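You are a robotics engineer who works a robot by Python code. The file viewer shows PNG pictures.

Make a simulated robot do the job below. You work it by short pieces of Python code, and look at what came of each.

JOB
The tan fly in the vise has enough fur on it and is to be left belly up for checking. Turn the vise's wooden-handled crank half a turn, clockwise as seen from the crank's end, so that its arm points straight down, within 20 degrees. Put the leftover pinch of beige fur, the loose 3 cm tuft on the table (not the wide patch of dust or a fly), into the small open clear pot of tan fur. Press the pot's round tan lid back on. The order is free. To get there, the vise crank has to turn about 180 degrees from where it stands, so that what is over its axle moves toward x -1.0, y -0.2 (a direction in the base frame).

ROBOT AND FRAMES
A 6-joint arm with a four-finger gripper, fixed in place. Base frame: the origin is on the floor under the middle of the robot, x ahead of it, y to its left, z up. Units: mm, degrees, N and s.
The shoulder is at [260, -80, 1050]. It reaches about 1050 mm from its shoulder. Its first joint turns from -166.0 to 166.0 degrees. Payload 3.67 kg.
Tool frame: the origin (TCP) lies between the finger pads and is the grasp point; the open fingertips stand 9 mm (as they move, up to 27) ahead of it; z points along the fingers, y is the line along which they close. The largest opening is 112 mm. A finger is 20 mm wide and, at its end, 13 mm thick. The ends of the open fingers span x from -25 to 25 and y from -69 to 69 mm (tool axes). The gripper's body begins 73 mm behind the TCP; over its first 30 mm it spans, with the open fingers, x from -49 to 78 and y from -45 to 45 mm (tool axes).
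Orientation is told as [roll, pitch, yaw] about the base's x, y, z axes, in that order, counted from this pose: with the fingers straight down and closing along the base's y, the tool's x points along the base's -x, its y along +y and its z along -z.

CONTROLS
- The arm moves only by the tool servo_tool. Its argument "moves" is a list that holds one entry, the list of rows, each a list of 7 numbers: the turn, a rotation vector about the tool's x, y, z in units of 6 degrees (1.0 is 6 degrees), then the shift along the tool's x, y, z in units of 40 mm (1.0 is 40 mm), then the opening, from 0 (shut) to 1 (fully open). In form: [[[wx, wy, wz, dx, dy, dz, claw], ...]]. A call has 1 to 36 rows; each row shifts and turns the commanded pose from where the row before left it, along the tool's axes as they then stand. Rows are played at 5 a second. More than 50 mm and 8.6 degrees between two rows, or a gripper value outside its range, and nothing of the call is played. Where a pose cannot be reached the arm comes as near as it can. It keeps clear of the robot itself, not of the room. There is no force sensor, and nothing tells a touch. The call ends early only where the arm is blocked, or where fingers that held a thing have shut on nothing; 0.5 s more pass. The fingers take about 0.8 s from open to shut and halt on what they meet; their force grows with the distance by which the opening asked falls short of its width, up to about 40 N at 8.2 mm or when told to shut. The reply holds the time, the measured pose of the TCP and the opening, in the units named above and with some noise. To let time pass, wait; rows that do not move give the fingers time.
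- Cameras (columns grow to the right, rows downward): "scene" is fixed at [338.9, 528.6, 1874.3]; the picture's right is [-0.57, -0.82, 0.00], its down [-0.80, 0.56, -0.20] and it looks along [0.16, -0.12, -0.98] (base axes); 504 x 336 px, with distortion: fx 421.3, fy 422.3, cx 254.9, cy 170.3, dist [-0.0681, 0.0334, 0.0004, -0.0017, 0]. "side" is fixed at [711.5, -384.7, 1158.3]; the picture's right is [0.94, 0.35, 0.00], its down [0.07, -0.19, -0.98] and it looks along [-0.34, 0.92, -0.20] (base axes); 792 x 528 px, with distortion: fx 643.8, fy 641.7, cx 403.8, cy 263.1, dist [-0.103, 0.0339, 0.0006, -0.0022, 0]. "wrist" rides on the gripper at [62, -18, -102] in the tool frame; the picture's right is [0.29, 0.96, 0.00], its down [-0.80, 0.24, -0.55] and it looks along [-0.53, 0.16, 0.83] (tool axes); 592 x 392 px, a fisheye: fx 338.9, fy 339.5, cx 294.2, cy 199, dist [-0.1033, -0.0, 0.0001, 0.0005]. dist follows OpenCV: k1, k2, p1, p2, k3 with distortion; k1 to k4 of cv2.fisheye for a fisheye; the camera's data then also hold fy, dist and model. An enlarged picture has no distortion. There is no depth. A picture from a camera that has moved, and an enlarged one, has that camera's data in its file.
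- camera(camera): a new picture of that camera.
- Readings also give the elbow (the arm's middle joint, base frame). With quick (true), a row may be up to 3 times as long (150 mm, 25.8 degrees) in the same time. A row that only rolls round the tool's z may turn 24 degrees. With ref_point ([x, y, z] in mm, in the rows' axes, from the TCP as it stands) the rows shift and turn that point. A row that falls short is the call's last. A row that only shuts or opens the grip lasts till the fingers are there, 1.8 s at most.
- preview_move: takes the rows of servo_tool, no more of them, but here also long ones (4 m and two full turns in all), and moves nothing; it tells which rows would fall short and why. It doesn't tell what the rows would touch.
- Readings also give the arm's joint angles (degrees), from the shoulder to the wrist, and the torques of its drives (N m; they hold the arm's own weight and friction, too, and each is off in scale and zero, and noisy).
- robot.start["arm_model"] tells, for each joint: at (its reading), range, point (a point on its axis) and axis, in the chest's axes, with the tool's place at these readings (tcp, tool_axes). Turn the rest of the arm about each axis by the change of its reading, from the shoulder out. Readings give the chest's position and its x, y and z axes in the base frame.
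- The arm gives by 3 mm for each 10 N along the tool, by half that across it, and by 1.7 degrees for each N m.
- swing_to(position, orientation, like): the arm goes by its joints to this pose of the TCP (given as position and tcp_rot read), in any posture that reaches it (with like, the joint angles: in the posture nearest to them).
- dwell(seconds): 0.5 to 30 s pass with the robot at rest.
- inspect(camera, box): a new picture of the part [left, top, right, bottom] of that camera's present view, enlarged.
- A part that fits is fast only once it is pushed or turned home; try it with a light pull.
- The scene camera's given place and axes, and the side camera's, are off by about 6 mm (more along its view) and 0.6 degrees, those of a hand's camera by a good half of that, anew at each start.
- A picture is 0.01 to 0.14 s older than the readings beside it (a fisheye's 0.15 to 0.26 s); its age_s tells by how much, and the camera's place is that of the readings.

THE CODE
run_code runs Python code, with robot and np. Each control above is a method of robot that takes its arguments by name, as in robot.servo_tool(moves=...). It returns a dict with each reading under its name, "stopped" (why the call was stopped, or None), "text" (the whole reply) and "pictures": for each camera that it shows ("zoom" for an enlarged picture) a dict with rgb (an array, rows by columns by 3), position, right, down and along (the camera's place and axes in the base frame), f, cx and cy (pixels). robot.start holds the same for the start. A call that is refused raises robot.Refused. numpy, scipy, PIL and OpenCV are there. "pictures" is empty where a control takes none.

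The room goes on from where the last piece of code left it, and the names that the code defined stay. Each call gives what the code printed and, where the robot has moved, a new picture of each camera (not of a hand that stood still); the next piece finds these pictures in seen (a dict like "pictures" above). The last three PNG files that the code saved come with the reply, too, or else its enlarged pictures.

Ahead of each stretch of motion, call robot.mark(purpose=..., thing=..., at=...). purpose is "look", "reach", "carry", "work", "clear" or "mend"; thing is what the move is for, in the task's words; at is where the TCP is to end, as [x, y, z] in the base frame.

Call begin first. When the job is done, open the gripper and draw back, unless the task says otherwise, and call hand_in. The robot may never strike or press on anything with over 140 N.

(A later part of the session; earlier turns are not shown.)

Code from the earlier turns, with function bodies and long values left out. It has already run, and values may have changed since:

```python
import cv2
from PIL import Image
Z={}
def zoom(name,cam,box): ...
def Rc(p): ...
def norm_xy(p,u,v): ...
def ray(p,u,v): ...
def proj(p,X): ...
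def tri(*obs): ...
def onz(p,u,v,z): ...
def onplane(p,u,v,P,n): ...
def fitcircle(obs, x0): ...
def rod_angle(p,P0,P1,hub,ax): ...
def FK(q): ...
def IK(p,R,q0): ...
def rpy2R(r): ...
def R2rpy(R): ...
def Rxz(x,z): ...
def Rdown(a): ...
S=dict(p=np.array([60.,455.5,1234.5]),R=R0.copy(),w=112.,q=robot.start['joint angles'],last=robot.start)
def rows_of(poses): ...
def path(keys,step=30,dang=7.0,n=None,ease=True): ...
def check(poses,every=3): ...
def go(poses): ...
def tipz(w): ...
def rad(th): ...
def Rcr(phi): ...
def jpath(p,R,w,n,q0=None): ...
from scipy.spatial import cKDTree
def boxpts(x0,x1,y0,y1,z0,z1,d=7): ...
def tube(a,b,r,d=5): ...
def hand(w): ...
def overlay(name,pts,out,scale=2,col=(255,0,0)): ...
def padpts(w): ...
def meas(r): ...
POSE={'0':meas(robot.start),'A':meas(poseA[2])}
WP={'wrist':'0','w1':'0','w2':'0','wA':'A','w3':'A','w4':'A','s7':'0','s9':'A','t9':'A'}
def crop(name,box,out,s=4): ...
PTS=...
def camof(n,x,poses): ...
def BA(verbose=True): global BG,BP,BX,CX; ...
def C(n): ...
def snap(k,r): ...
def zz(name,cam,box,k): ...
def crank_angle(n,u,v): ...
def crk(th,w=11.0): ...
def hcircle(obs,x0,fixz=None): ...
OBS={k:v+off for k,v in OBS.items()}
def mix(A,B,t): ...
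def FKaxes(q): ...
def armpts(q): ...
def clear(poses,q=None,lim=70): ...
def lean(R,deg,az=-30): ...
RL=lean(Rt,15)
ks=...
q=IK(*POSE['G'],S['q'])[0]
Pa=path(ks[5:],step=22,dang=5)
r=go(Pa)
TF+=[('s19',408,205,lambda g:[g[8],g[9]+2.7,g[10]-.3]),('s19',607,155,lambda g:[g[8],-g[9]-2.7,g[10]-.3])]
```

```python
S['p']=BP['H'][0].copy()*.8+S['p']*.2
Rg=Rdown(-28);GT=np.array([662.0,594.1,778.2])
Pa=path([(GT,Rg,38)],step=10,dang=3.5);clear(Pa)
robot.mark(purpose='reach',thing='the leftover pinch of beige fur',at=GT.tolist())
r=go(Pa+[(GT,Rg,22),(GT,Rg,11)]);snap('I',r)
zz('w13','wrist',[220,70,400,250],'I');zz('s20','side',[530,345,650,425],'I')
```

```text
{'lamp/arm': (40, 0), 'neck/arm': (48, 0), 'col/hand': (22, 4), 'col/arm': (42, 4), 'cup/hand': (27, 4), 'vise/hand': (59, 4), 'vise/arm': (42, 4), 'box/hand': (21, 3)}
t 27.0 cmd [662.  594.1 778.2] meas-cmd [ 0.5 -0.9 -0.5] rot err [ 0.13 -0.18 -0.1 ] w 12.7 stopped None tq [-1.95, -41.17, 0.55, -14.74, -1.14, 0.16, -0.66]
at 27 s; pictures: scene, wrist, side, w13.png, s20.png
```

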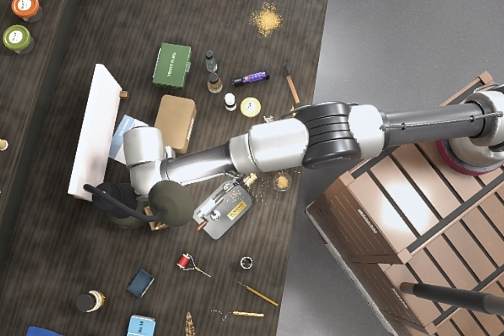

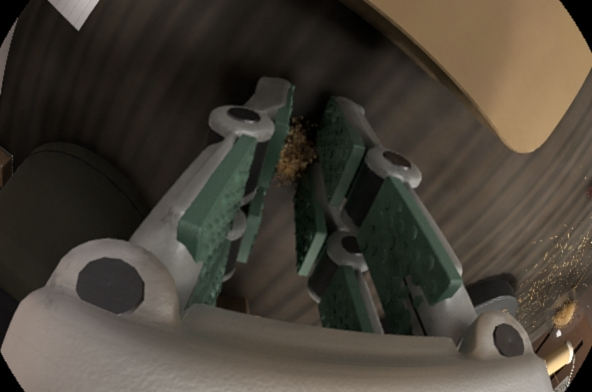

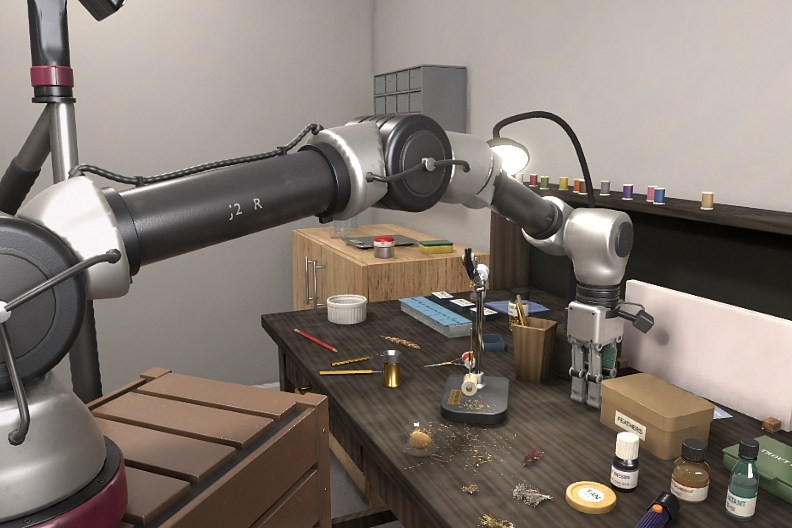

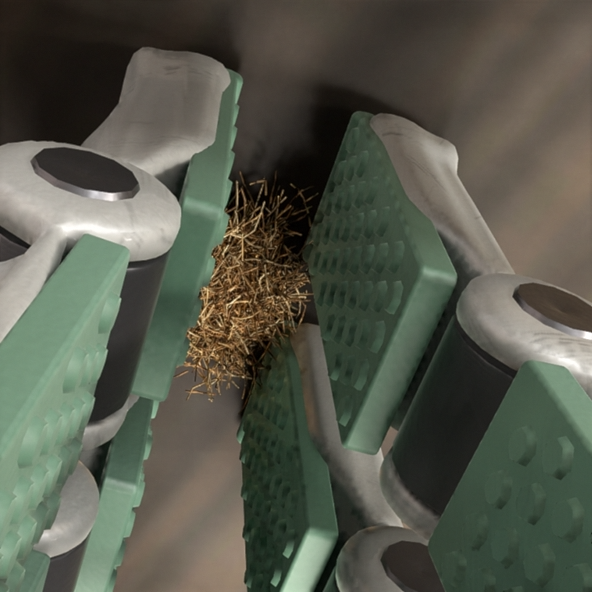

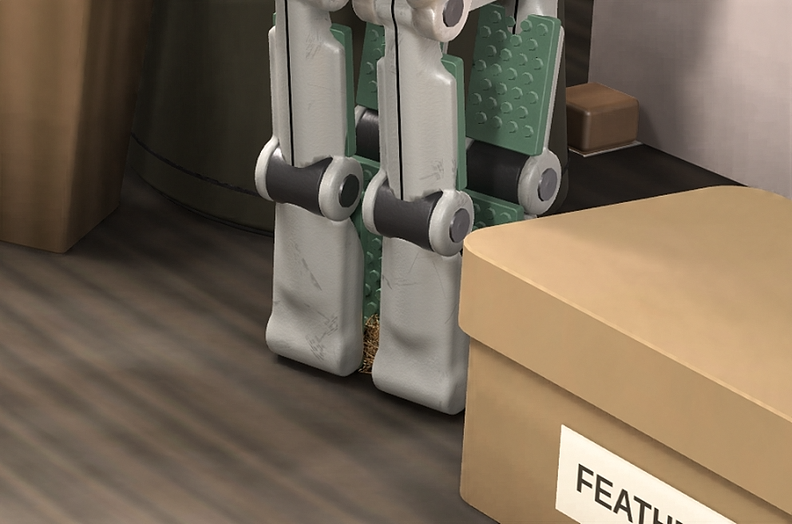

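```python
torch=[onz(C('t4'),105,50,761),onz(C('t4'),300,12,761)];print('torch',torch,'edge',onz(C('t4'),110,72,760),onz(C('t4'),160,59,760),onz(C('t4'),165,52,760),onz(C('t4'),285,27,760))
print('resin',tri((C('t4'),84,124),(C('s2'),692,236))[0],'white fly',onz(C('t4'),272,228,753),onz(C('t4'),328,232,753),onz(C('t4'),315,305,753))
OBS['torch']=tube(*torch,11.5);OBS['wfly']=tube(onz(C('t4'),276,235,753),onz(C('t4'),315,290,753),7);TR={k:cKDTree(v) for k,v in OBS.items()}
Rp=Rdown(-113)
kc=[([662,594,803],lean(Rg,3),11),([660,594,832],lean(Rdown(-32),10),11),([657,580,864],RL,11),([648,505,885],lean(Rdown(-52),14),11),([615,400,880],lean(Rdown(-78),8),11),([535,345,860],lean(Rdown(-100),3),11),([470,355,838],Rp,11),([462.3,358.7,825],Rp,11)]
Pc=path(kc,step=30,dang=7);print(len(Pc));clear(Pc);check(Pc,4)
robot.mark(purpose='carry',thing='the leftover pinch of beige fur',at=[462.3,358.7,813])
r=go(path(kc[:2],step=18,dang=5));snap('J',r)
zz('w14','wrist',[220,70,400,250],'J')
```

```text
torch [array([770.21, 304.95, 761.  ]), array([729.75, 210.95, 761.  ])] edge [759.2  309.45 760.  ] [750.31 284.42 760.  ] [751.99 280.14 760.  ] [727.79 221.77 760.  ]
resin [721.38 346.42 819.36] white fly [644.87 288.37 753.  ] [626.79 266.31 753.  ] [599.09 294.13 753.  ]
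18
{'lamp/arm': (36, 2), 'neck/arm': (45, 1), 'col/hand': (29, 0), 'col/arm': (49, 0), 'cup/hand': (35, 0), 'vise/arm': (53, 0), 'box/hand': (25, 0), 'vise/hand': (12, 14)}
0 [662. 594. 789.] [-64.  74.   0.  38.   1.  68. -89.] 0.0 elbow [ 444.  295. 1129.] wrist [ 666.  591. 1025.]
4 [655. 561. 874.] [-59.  62.   0.  48.  16.  71. -84.] 0.0 elbow [ 463.  257. 1212.] wrist [ 706.  531. 1103.]
8 [634. 444. 883.] [-57.  45.   0.  82.  13.  54. -65.] 0.0 elbow [ 441.  194. 1321.] wrist [ 671.  420. 1116.]
12 [567. 355. 869.] [-60.  34.   0. 107.   8.  39. -33.] 0.0 elbow [ 395.  154. 1379.] wrist [ 583.  344. 1104.]
16 [467. 356. 834.] [-73.  33.   0. 119.   0.  28.   6.] 0.0 elbow [ 338.  173. 1383.] wrist [ 467.  356. 1071.]
17 [462. 359. 825.] [-73.  34.   0. 119.   0.  27.   6.] 0.0 elbow [ 337.  180. 1378.] wrist [ 462.  359. 1062.]
every row is in reach
t 28.4 cmd [660. 594. 832.] meas-cmd [ 0.3 -0.6  0.5] rot err [-0.25 -0.31  0.04] w 12.3 stopped None tq [-1.58, -41.25, 0.36, -14.36, -0.81, 0.41, -0.75]
at 28 s; pictures: scene, wrist, side, w14.png
```

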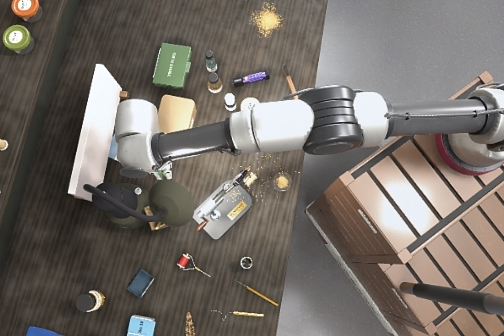

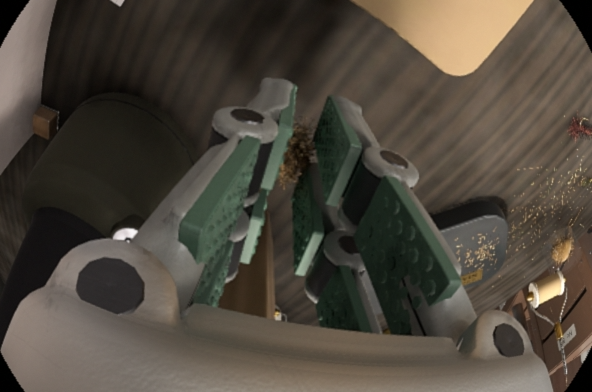

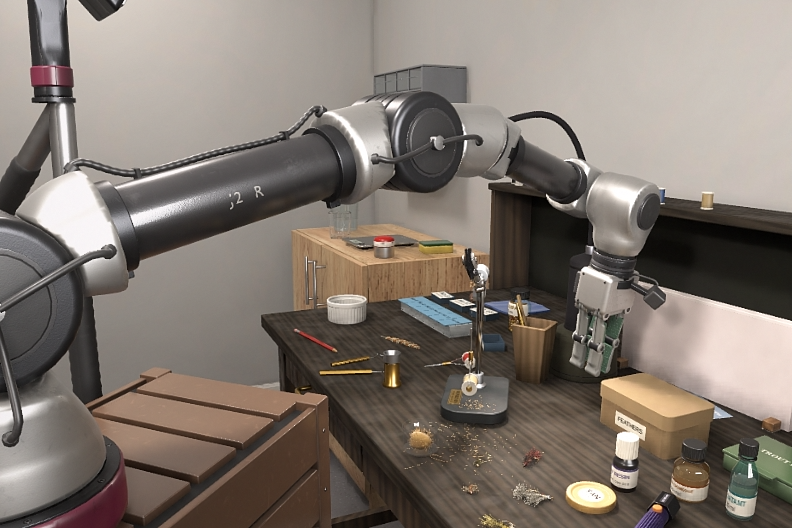

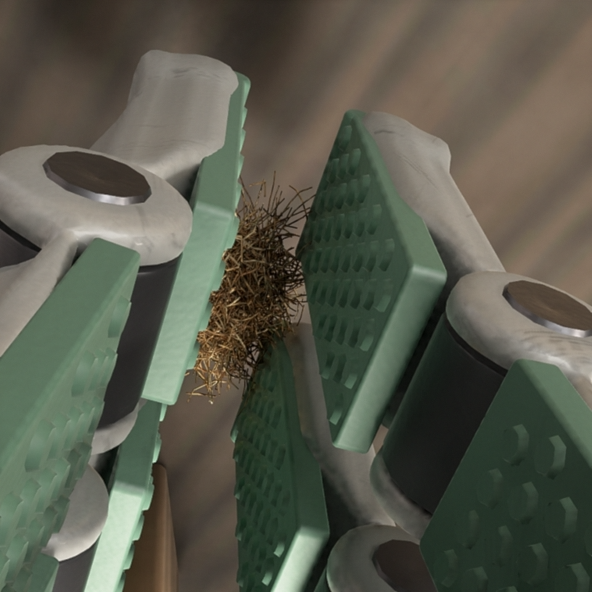

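```python
kc=[([657,580,864],RL,11),([648,500,885],lean(Rdown(-52),14),11),([615,385,880],lean(Rdown(-78),8),11),([535,325,858],lean(Rdown(-100),3),11),([472,345,836],Rp,11),([462.0,359.2,820],Rp,11)]
Pc=path(kc,step=28,dang=6.5);clear(Pc)
r=go(Pc);snap('K',r)
zz('w15','wrist',[200,50,400,250],'K');zz('s21','side',[362,385,482,465],'K')
```

```text
{'lamp/arm': (37, 0), 'neck/arm': (50, 0), 'col/hand': (39, 0), 'cup/hand': (45, 0), 'box/hand': (34, 0), 'vise/hand': (14, 17), 'vise/arm': (67, 17)}
t 32.5 cmd [462.  359.2 820. ] meas-cmd [-1.4 -0.6 -2.1] rot err [-0.14 -0.59 -0.3 ] w 12.3 stopped None tq [-1.85, -26.4, -0.2, -8.95, -0.41, 0.24, -0.72]
at 32 s; pictures: scene, wrist, side, w15.png, s21.png
```

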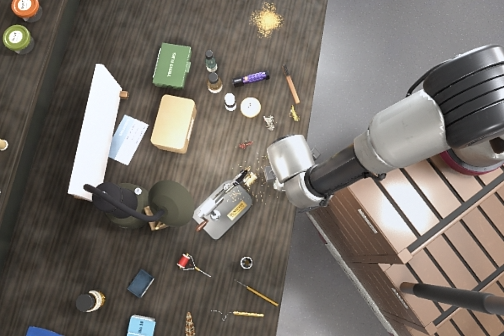

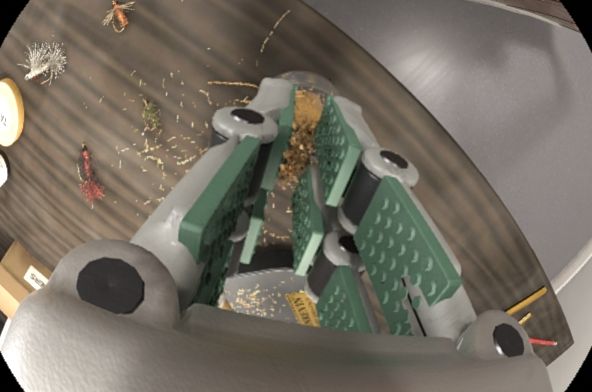

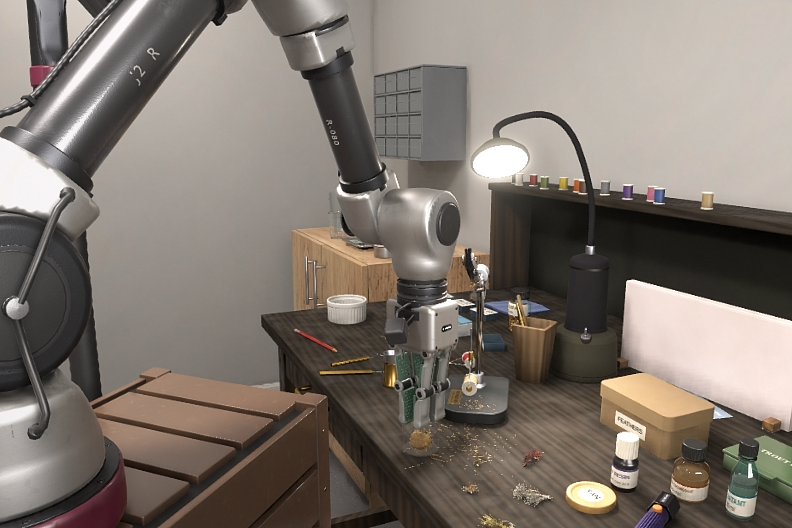

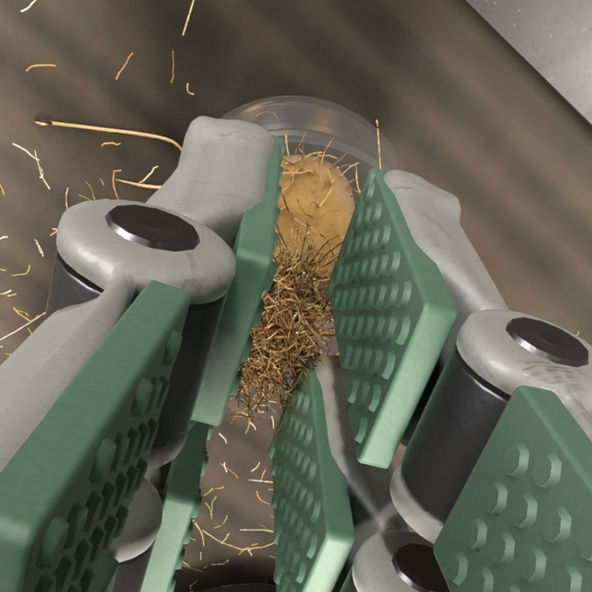

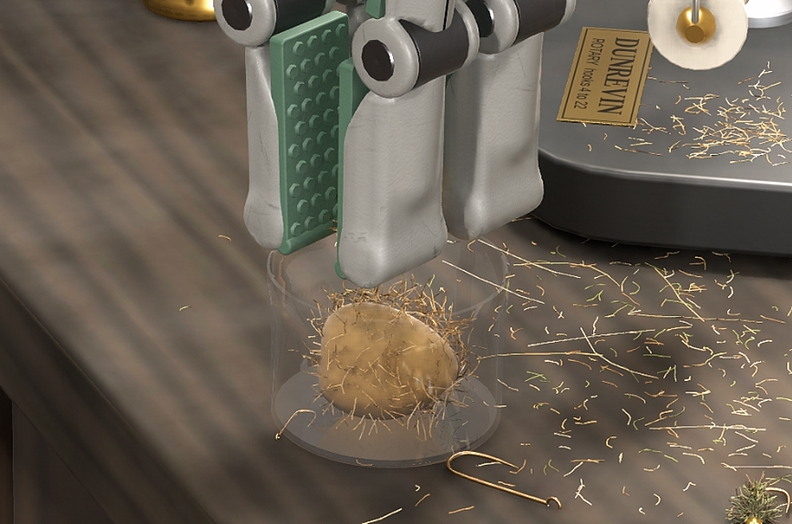

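```python
def ring(c,r,n=48):
    t=np.linspace(0,2*np.pi,n,endpoint=False);return np.array(c)+r*np.c_[np.cos(t),np.sin(t),0*t]
RIM=[('s5',217,170),('s5',456,170),('s5',337,117),('s5',260,128),('s5',415,130),('t8',176,162),('t8',319,160),('t8',248,90),('t8',248,232)]
print(*hcircle(RIM,[462,357,785,24]))
S['p']=POSE['K'][0]*.8+S['p']*.2
D=np.array([461.6,358.6,814.])
r=go([(D,Rp,11)])
robot.mark(purpose='clear',thing='the leftover pinch of beige fur',at=D.tolist())
r=go([(D,Rp,20),(D,Rp,42)]);snap('L',r)
zz('w16','wrist',[220,45,380,205],'L');zz('s22','side',[362,385,482,465],'L')
```

```text
[461.38 358.46 784.2   24.92] [-0.4 -0.1 -0.1 -0.1  0.4 -0.3  0.3  0.   0.4]
t 32.9 cmd [461.6 358.6 814. ] meas-cmd [2.3 0.5 2.8] rot err [-0.05 -0.63 -0.3 ] w 12.3 stopped None tq [-2.06, -26.7, -0.14, -9.0, -0.43, 0.21, -0.74]
t 34.2 cmd [461.6 358.6 814. ] meas-cmd [ 1.6 -0.1  0.7] rot err [-0.2  -0.46 -0.3 ] w 42.0 stopped None tq [-1.67, -25.9, 0.18, -9.01, -0.55, 0.16, -0.63]
at 34 s; pictures: scene, wrist, side, w16.png, s22.png
```

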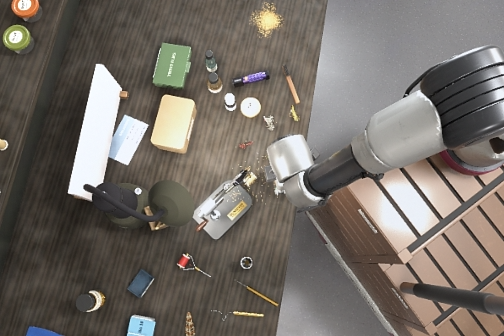

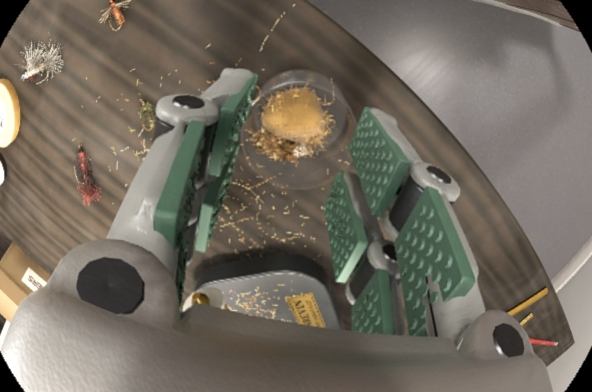

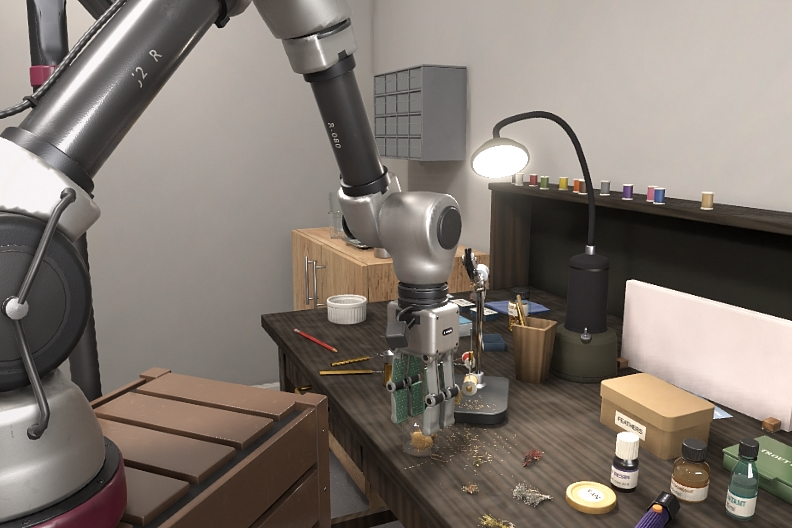

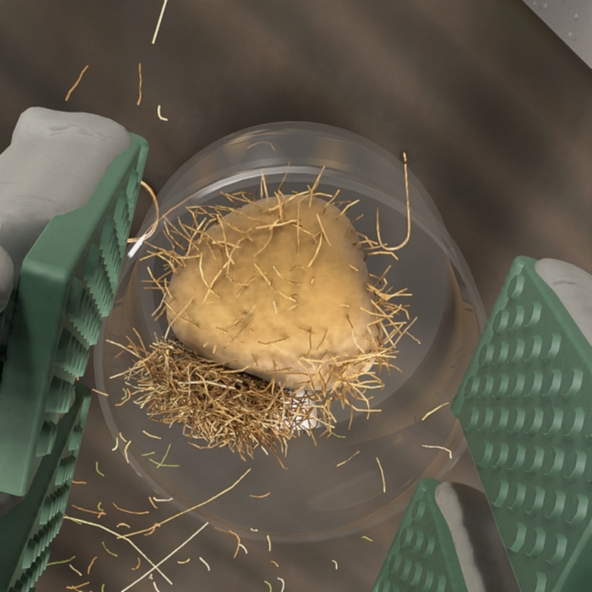

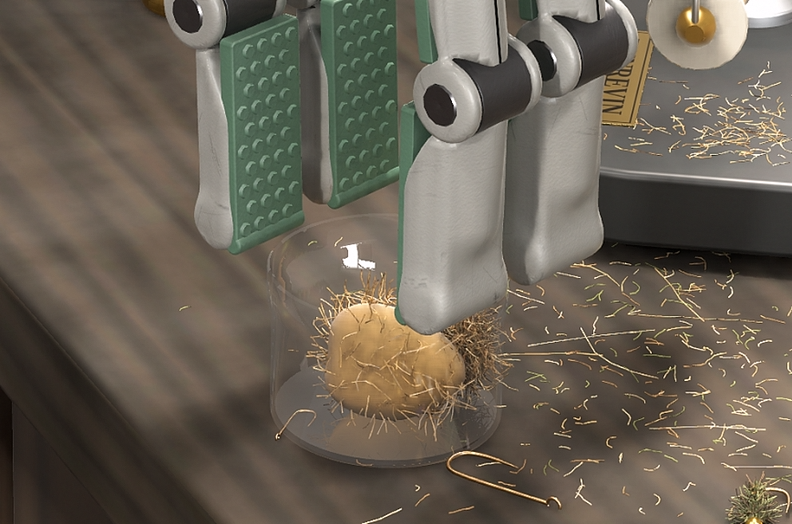

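```python
def tipz(w): return -77.76+48.6+np.sqrt(55.75**2-(w/2+13-27.86)**2)
S['p']=POSE['L'][0]*.7+S['p']*.3
LIDP=tri((C('s15'),393,269),(C('t11'),257.5,165))[0];print(LIDP)
WL=68
kl=[([475,345,832],Rp,46),([560,305,838],Rp,60),([665,300,825],Rp,WL),([LIDP[0],LIDP[1],796],Rp,WL)]
Pl=path(kl,step=28);clear(Pl);clear([(np.r_[LIDP[:2],776.7],Rp,WL-2)])
robot.mark(purpose='reach',thing="the pot's round tan lid",at=[*LIDP[:2].round(1).tolist(),776.7])
r=go(Pl);snap('M',r)
zz('w17','wrist',[200,35,400,235],'M');zz('s23','side',[520,428,670,528],'M')
```

```text
[686.49 303.97 758.55]
{'vise/hand': (18, 0), 'wfly/hand': (15, 11), 'resin/hand': (19, 11), 'torch/hand': (20, 11)}
{'resin/hand': (18, 0), 'torch/hand': (18, 0), 'wfly/hand': (2, 0)}
t 37.0 cmd [686.49 303.97 796.  ] meas-cmd [-0.79 -0.07  0.5 ] rot err [-0.21 -0.24 -0.1 ] w 67.9 stopped None tq [-1.23, -31.57, 0.5, -10.22, -0.79, 0.2, -0.63]
at 37 s; pictures: scene, wrist, side, w17.png, s23.png
```

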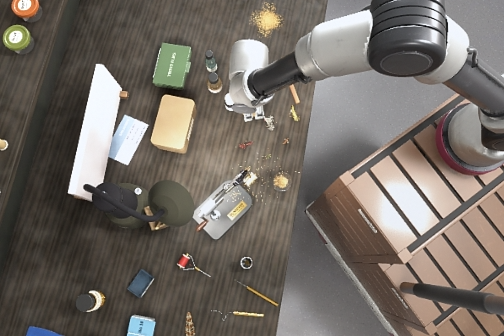

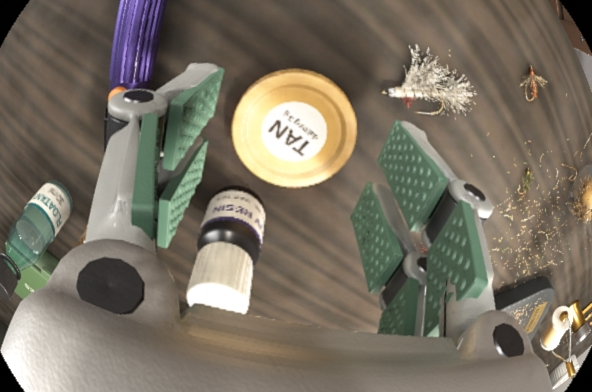

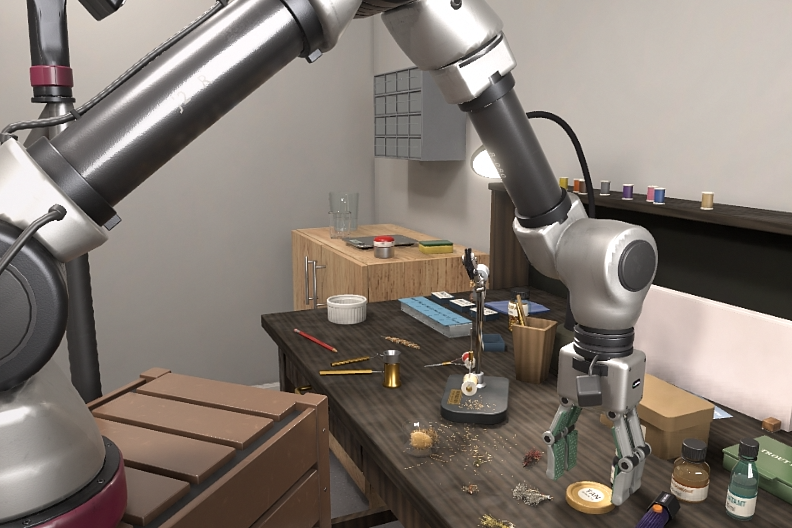

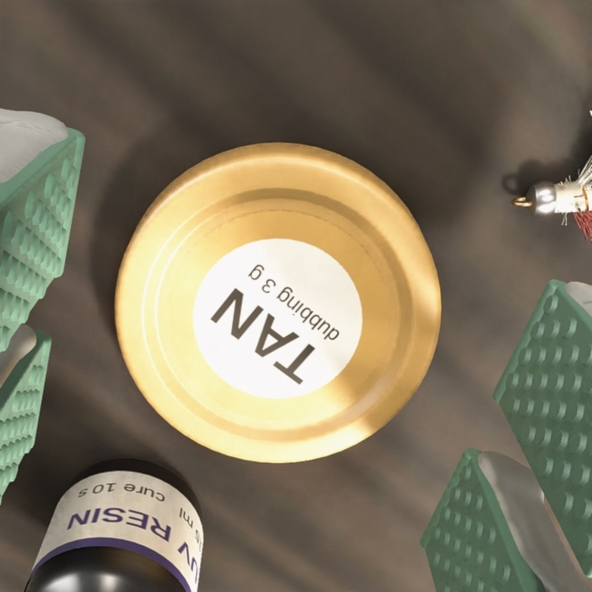

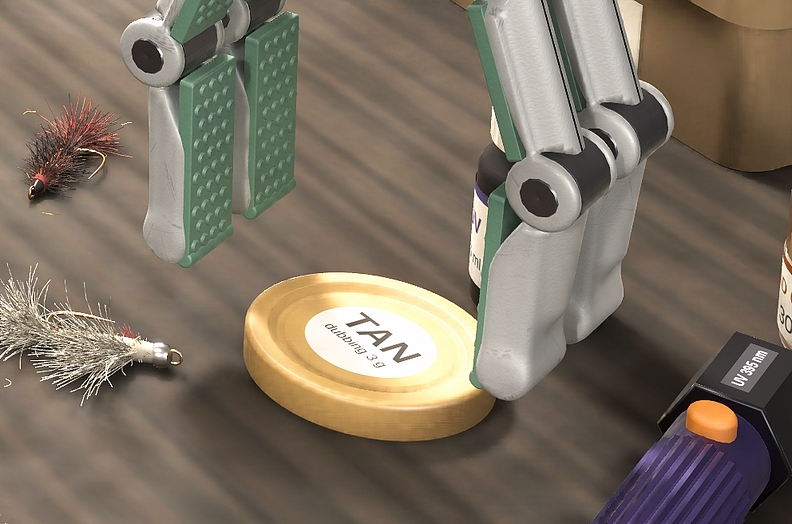

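```python
def label(n,u,v,thr=45):
    im=Z[n]['rgb'].astype(int);m=((im[...,0]-im[...,2]<thr)&(im[...,0]>120)).astype(np.uint8)
    m=cv2.morphologyEx(m,cv2.MORPH_OPEN,np.ones((3,3),np.uint8))
    cs,_=cv2.findContours(m,cv2.RETR_LIST,cv2.CHAIN_APPROX_NONE)
    c=max([c for c in cs if cv2.pointPolygonTest(cv2.convexHull(c),(float(u),float(v)),False)>0],key=cv2.contourArea)
    return cv2.convexHull(c)[:,0,:].astype(float)
def labcentre(n,u,v,z,thr=45):
    c=C(n);x,res=hcircle([(c,*p) for p in label(n,u,v,thr)],[*onz(c,u,v,z),14],z);x[2]=z
    return proj(c,x[:3])[0],x,np.abs(res).max()
ob=[]
for n,u,v in(('w17',277,318),('s23',370,342),('t11',257,165)):
    o=labcentre(n,u,v,758.5);print(n,*o);ob.append((n,*o[0]))
PTS['lid']=ob
def kn(g,w,s): 
    y=g[9]+(w-37)/2;L=np.hypot(g[9]-g[6],g[10]-g[7]);return [g[8],s*y,g[7]+np.sqrt(L*L-(y-g[6])**2)]
TF+=[('s23',146,56,lambda g:kn(g,68,1)),('s23',538,198,lambda g:kn(g,68,-1)),('s22',438,104,lambda g:kn(g,42,-1)),('s22',186,13,lambda g:kn(g,42,1))]
PTS['bead']=[('w17',543,197),('s23',159,354),('t11',399,270)]
PTS['hookeye']=[('w15',42,122),('s21',554,502),('t8',226,42)]
PTS['hookeye2']=[('w15',378,123),('w16',405,157),('s21',278,436)]
BA(False);print('lid',BX['lid'],'tcp',BP['M'][0],'hooks',BX['hookeye'],BX['hookeye2'])
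Z['wM']=seen['wrist'];WP['wM']='M'
F=np.array([onz(C('wM'),u,v,753) for u,v in((383,93),(394,98),(409,110),(418,113),(435,115),(460,118))])
for a in(-113,-122): print(a,((F-BX['lid'])@Rdown(a))[:,:2].round(0).tolist())
```

```text
w17 [276.35 323.15] [685.7  302.67 758.5   14.25] 0.1
s23 [370.62 338.72] [686.12 305.41 758.5   15.2 ] 3.7
t11 [257.19 164.55] [686.93 304.05 758.5   14.74] 0.1
cams [[ 0.62 -1.34  2.06  0.15 -0.18 -0.08]
 [-1.86 -1.32  1.69  0.15 -0.   -0.22]
 [-7.12  2.13  6.03  0.03 -0.05 -0.07]] g [  24.73    5.32   19.35   26.23   44.08   26.28   27.91  -78.03   26.66   31.76  -22.28   33.47 -105.97    1.7 ] poses [[ 0.07 -0.1   0.32  0.03 -0.12 -0.04]
 [-0.58 -0.03 -0.54 -0.01  0.08 -0.07]
 [-0.26 -0.13 -0.02  0.   -0.   -0.01]
 [ 0.    0.    0.   -0.    0.    0.  ]
 [ 0.    0.   -0.    0.    0.    0.  ]
 [ 0.   -0.    0.   -0.    0.   -0.  ]
 [-0.   -0.   -0.   -0.    0.   -0.  ]
 [-0.26  0.05  0.1   0.01  0.02  0.01]
 [ 0.49 -0.07 -0.68  0.01  0.03  0.01]
 [ 0.    0.    0.    0.    0.   -0.  ]
 [ 0.   -0.    0.    0.    0.   -0.  ]
 [ 1.37 -0.55  0.1  -0.02 -0.05  0.01]
 [-0.64  0.4   0.38  0.02 -0.04 -0.02]
 [ 0.11  0.52  0.19  0.01  0.08 -0.01]]
lid [685.6  303.67 758.37] tcp [685.81 304.42 796.69] hooks [503.25 334.76 751.31] [442.44 341.6  751.01]
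-113 [[29.0, 32.0], [29.0, 38.0], [26.0, 47.0], [26.0, 52.0], [29.0, 61.0], [33.0, 75.0]]
-122 [[34.0, 27.0], [34.0, 33.0], [33.0, 42.0], [34.0, 47.0], [38.0, 55.0], [44.0, 69.0]]
at 37 s; pictures: none, as the robot has not moved
```

```python
print(*hcircle([('w17',115,310),('w17',150,405),('w17',275,463),('w17',400,410),('w17',441,305)],[686,304,758,27],758))
print(*hcircle([('w17',278,142),('w17',200,163),('w17',360,165)],[686,304,758,27],750.5))
S['p']=BP['M'][0].copy()
Rl=Rdown(-121);GL=np.array([685.6,303.4,776.7])
Pl=path([(GL,Rl,66)],step=8,dang=3.5);clear(Pl)
r=go(Pl+[(GL,Rl,57),(GL,Rl,46)]);snap('N',r)
zz('w18','wrist',[190,55,410,275],'N');zz('s24','side',[520,428,670,528],'N')
```

```text
[685.61 303.9  758.52  27.53] [-0.1  0.1  0.  -0.1  0.1]
[685.37 302.71 758.    26.56] [-0.  0.  0.]
{'resin/hand': (19, 0), 'torch/hand': (16, 4), 'wfly/hand': (5, 3)}
t 39.4 cmd [685.6 303.4 776.7] meas-cmd [ 2.1 -1.   1.5] rot err [ 0.07 -0.27  0.1 ] w 57.0 stopped None tq [-1.42, -29.21, 0.48, -10.3, -0.56, 0.23, -0.77]
at 39 s; pictures: scene, wrist, side, w18.png, s24.png
```

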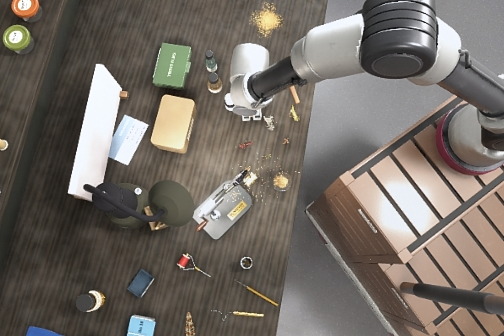

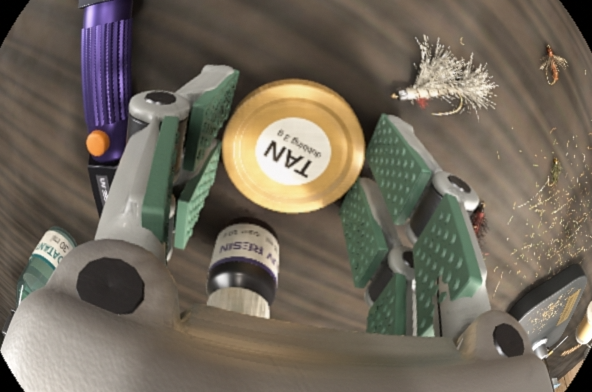

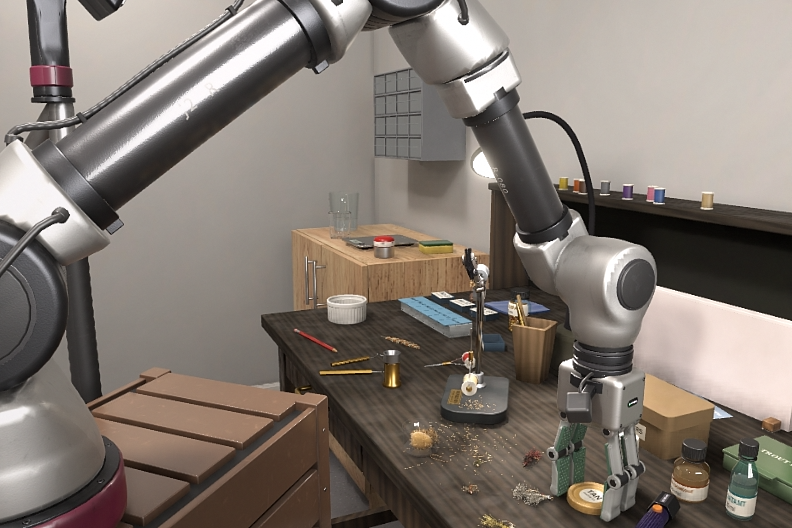

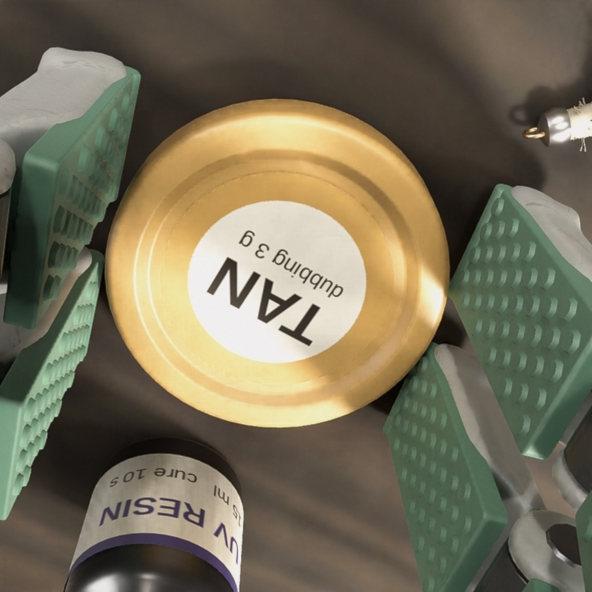

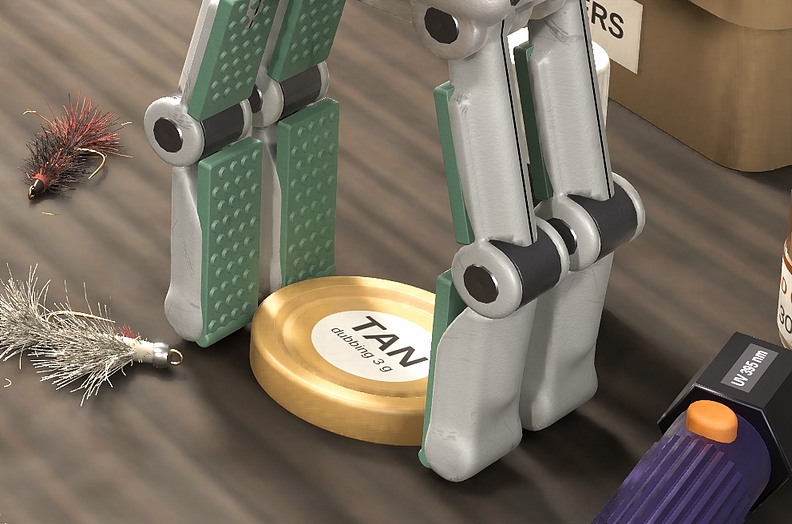

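```python
zz('t14','scene',[260,168,304,197],'N');zz('s25','side',[382,412,457,462],'N')
def stretch(n,out,lo=50,hi=160,s=2):
    a=np.clip((Z[n]['rgb'].astype(float)-lo)/(hi-lo),0,1)*255
    Image.fromarray(cv2.resize(a.astype(np.uint8),None,fx=s,fy=s,interpolation=cv2.INTER_CUBIC)).save(out)
stretch('t14','t14.png');stretch('s25','s25.png',s=1.5);stretch('w16','w16s.png',40,150)
o=labcentre('w18',277,280,758.5);print(o)
c=C('s24');x,res=hcircle([(c,*p) for p in[(311,337),(323,317),(355,310),(400,316),(425,329),(330,362),(365,378),(400,382),(424,377)]],[687,302,758,14.5],758.5);x[2]=758.5;print(x,res)
PTS['lidN']=[('w18',*o[0]),('s24',*proj(c,x[:3])[0])]
PTS['lid'][1]=('s15',393,269)
PTS['bead']+=[('w18',557,127)]
TF+=[('s24',168,135,lambda g:kn(g,55.5,1)),('s24',480,285,lambda g:kn(g,55.5,-1)),('s24',441,26,lambda g:[g[5],-g[6],g[7]])]
BA(False);P,R=BP['N'];LT=R.T@(BX['lidN']-P);print('lid in tool',LT,BX['lidN'],P)
```

```text
(array([276.03, 286.82]), array([687.98, 302.27, 758.5 ,  14.47]), np.float64(0.2))
[687.15 301.59 758.5   14.81] [-0.1  0.1 -0.1  0.2 -0.2 -0.2  0.2  0.2 -0.2]
cams [[ 0.82 -1.42  1.77  0.15 -0.17 -0.05]
 [-1.34 -1.21  2.31  0.11 -0.02 -0.19]
 [-7.09  2.12  6.04  0.03 -0.07 -0.08]] g [  24.74    5.32   19.35   26.24   44.07   26.39   27.89  -78.03   26.67   31.81  -22.39   33.38 -105.92    1.7 ] poses [[-0.02 -0.16  0.31  0.04 -0.11 -0.04]
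 [-0.52 -0.01 -0.59 -0.    0.08 -0.06]
 [-0.25 -0.11 -0.05  0.   -0.   -0.01]
 [ 0.   -0.    0.   -0.   -0.   -0.  ]
 [-0.   -0.   -0.   -0.    0.   -0.  ]
 [ 0.    0.    0.    0.    0.   -0.  ]
 [ 0.    0.   -0.    0.   -0.   -0.  ]
 [-0.23  0.06  0.09  0.01  0.02  0.01]
 [ 0.56 -0.05 -0.79  0.01  0.03  0.02]
 [-0.   -0.   -0.    0.    0.    0.  ]
 [-0.   -0.    0.   -0.   -0.   -0.  ]
 [ 1.46 -0.51  0.1  -0.02 -0.05  0.02]
 [-0.52  0.44  0.29  0.02 -0.04 -0.02]
 [ 0.32  0.56  0.18  0.01  0.08 -0.01]
 [-0.45 -0.12  0.26  0.03  0.03 -0.01]]
lid in tool [-0.15 -0.07 20.29] [687.48 302.41 758.17] [687.25 302.28 778.46]
at 39 s; pictures: t14.png, s25.png, w16s.png
```

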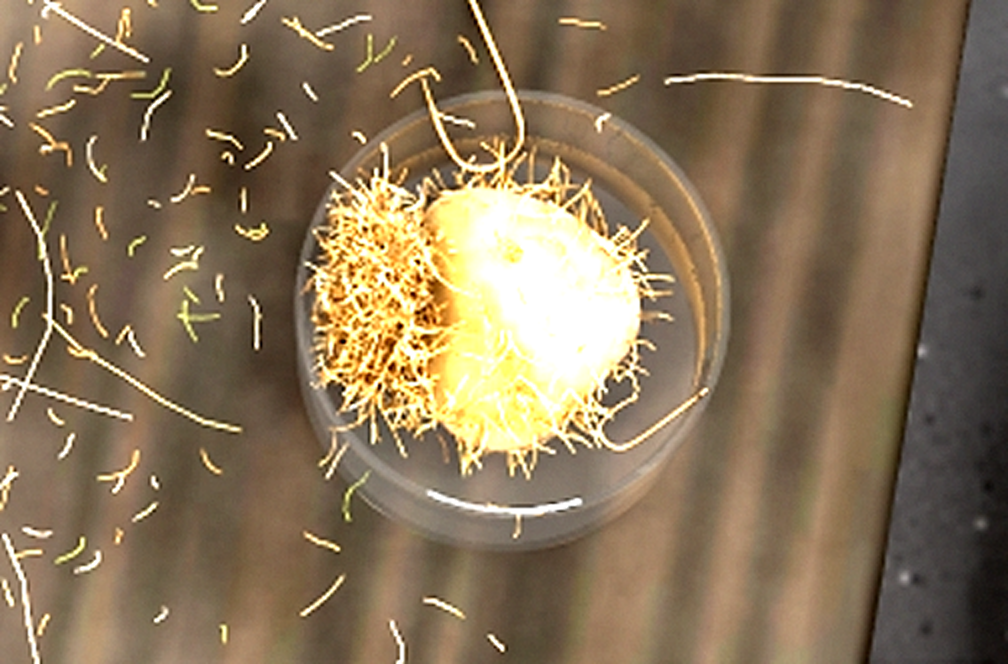

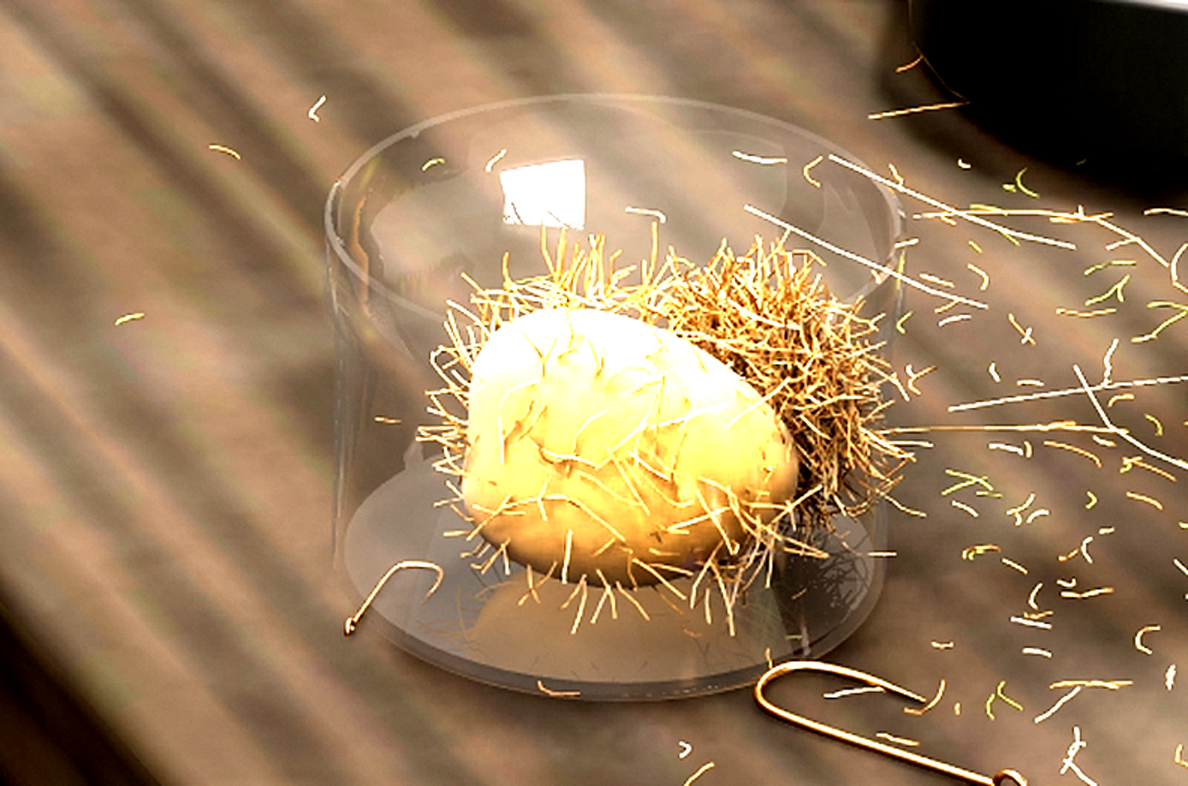

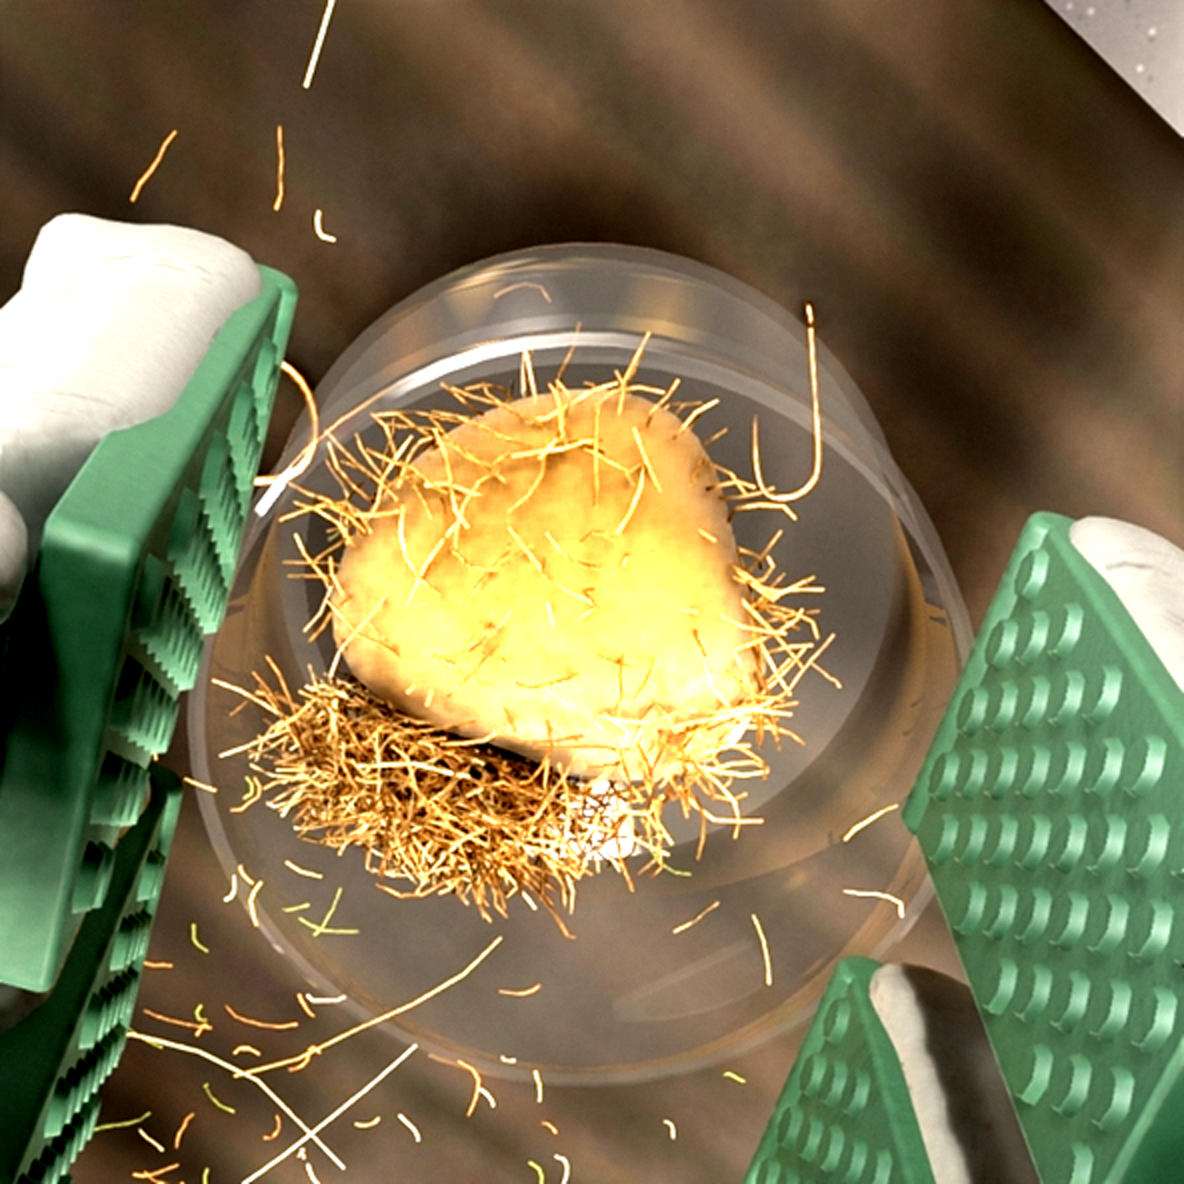

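```python
RS=[('s25',u/1.5,v/1.5) for u,v in[(324,222),(345,172),(420,123),(520,98),(610,93),(720,104),(830,143),(895,195),(905,228),(365,283)]]
RT=[('t14',u/2,v/2) for u,v in[(295,300),(360,152),(515,90),(670,157),(731,310),(670,455),(505,518),(350,445)]]
RW=[('w16',u/2,v/2) for u,v in[(187,720),(255,508),(400,381),(580,331),(760,376),(905,490),(972,630),(900,937),(780,1040),(600,1086),(400,1045),(265,935)]]
x,res=hcircle(RS+RT+RW,[462,358,784,25]);print(x,res);POT=x[:3].copy()
for o in(RS,RT,RW): print(hcircle(o,x,x[2])[0])
S['p']=BP['N'][0].copy()
# lid underside is at tool z 28.5
over=np.r_[POT[:2],POT[2]+28.5+6]
kk=[([685,300,805],Rl,46),([640,298,835],Rl,46),([540,318,845],Rl,46),([472,350,834],Rl,46),(over,Rl,46)]
Pk=path(kk,step=26);clear([(a,b,57) for a,b,c in Pk]+[(over-[0,0,15],Rl,70)])
robot.mark(purpose='carry',thing="the pot's round tan lid",at=over.round(1).tolist())
r=go(Pk);snap('O',r)
zz('w19','wrist',[190,55,410,275],'O');zz('s26','side',[355,375,490,465],'O')
```

```text
[460.43 358.55 783.71  24.96] [-0.3 -0.3  0.   0.2  0.2  0.1 -0.3  0.2  0.3 -0.6  0.3 -0.1 -0.1 -0.2 -0.1  0.1  0.3  0.5 -0.2 -0.1  0.3  0.7  0.3  0.1 -0.  -0.3 -0.1 -0.3 -0.3
 -0.4]
[460.53 358.89 783.26  24.8 ]
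[460.32 358.84 783.71  25.06]
[460.31 358.21 783.71  24.91]
{'resin/hand': (23, 0), 'torch/hand': (18, 0), 'wfly/hand': (8, 0), 'vise/hand': (17, 12), 'vise/arm': (60, 13)}
t 42.4 cmd [460.43 358.55 818.21] meas-cmd [-0.13  1.85 -3.11] rot err [-0.24 -0.21  0.1 ] w 57.0 stopped None tq [-1.16, -26.28, -0.51, -8.83, -0.41, 0.19, -0.72]
at 42 s; pictures: scene, wrist, side, w19.png, s26.png
```

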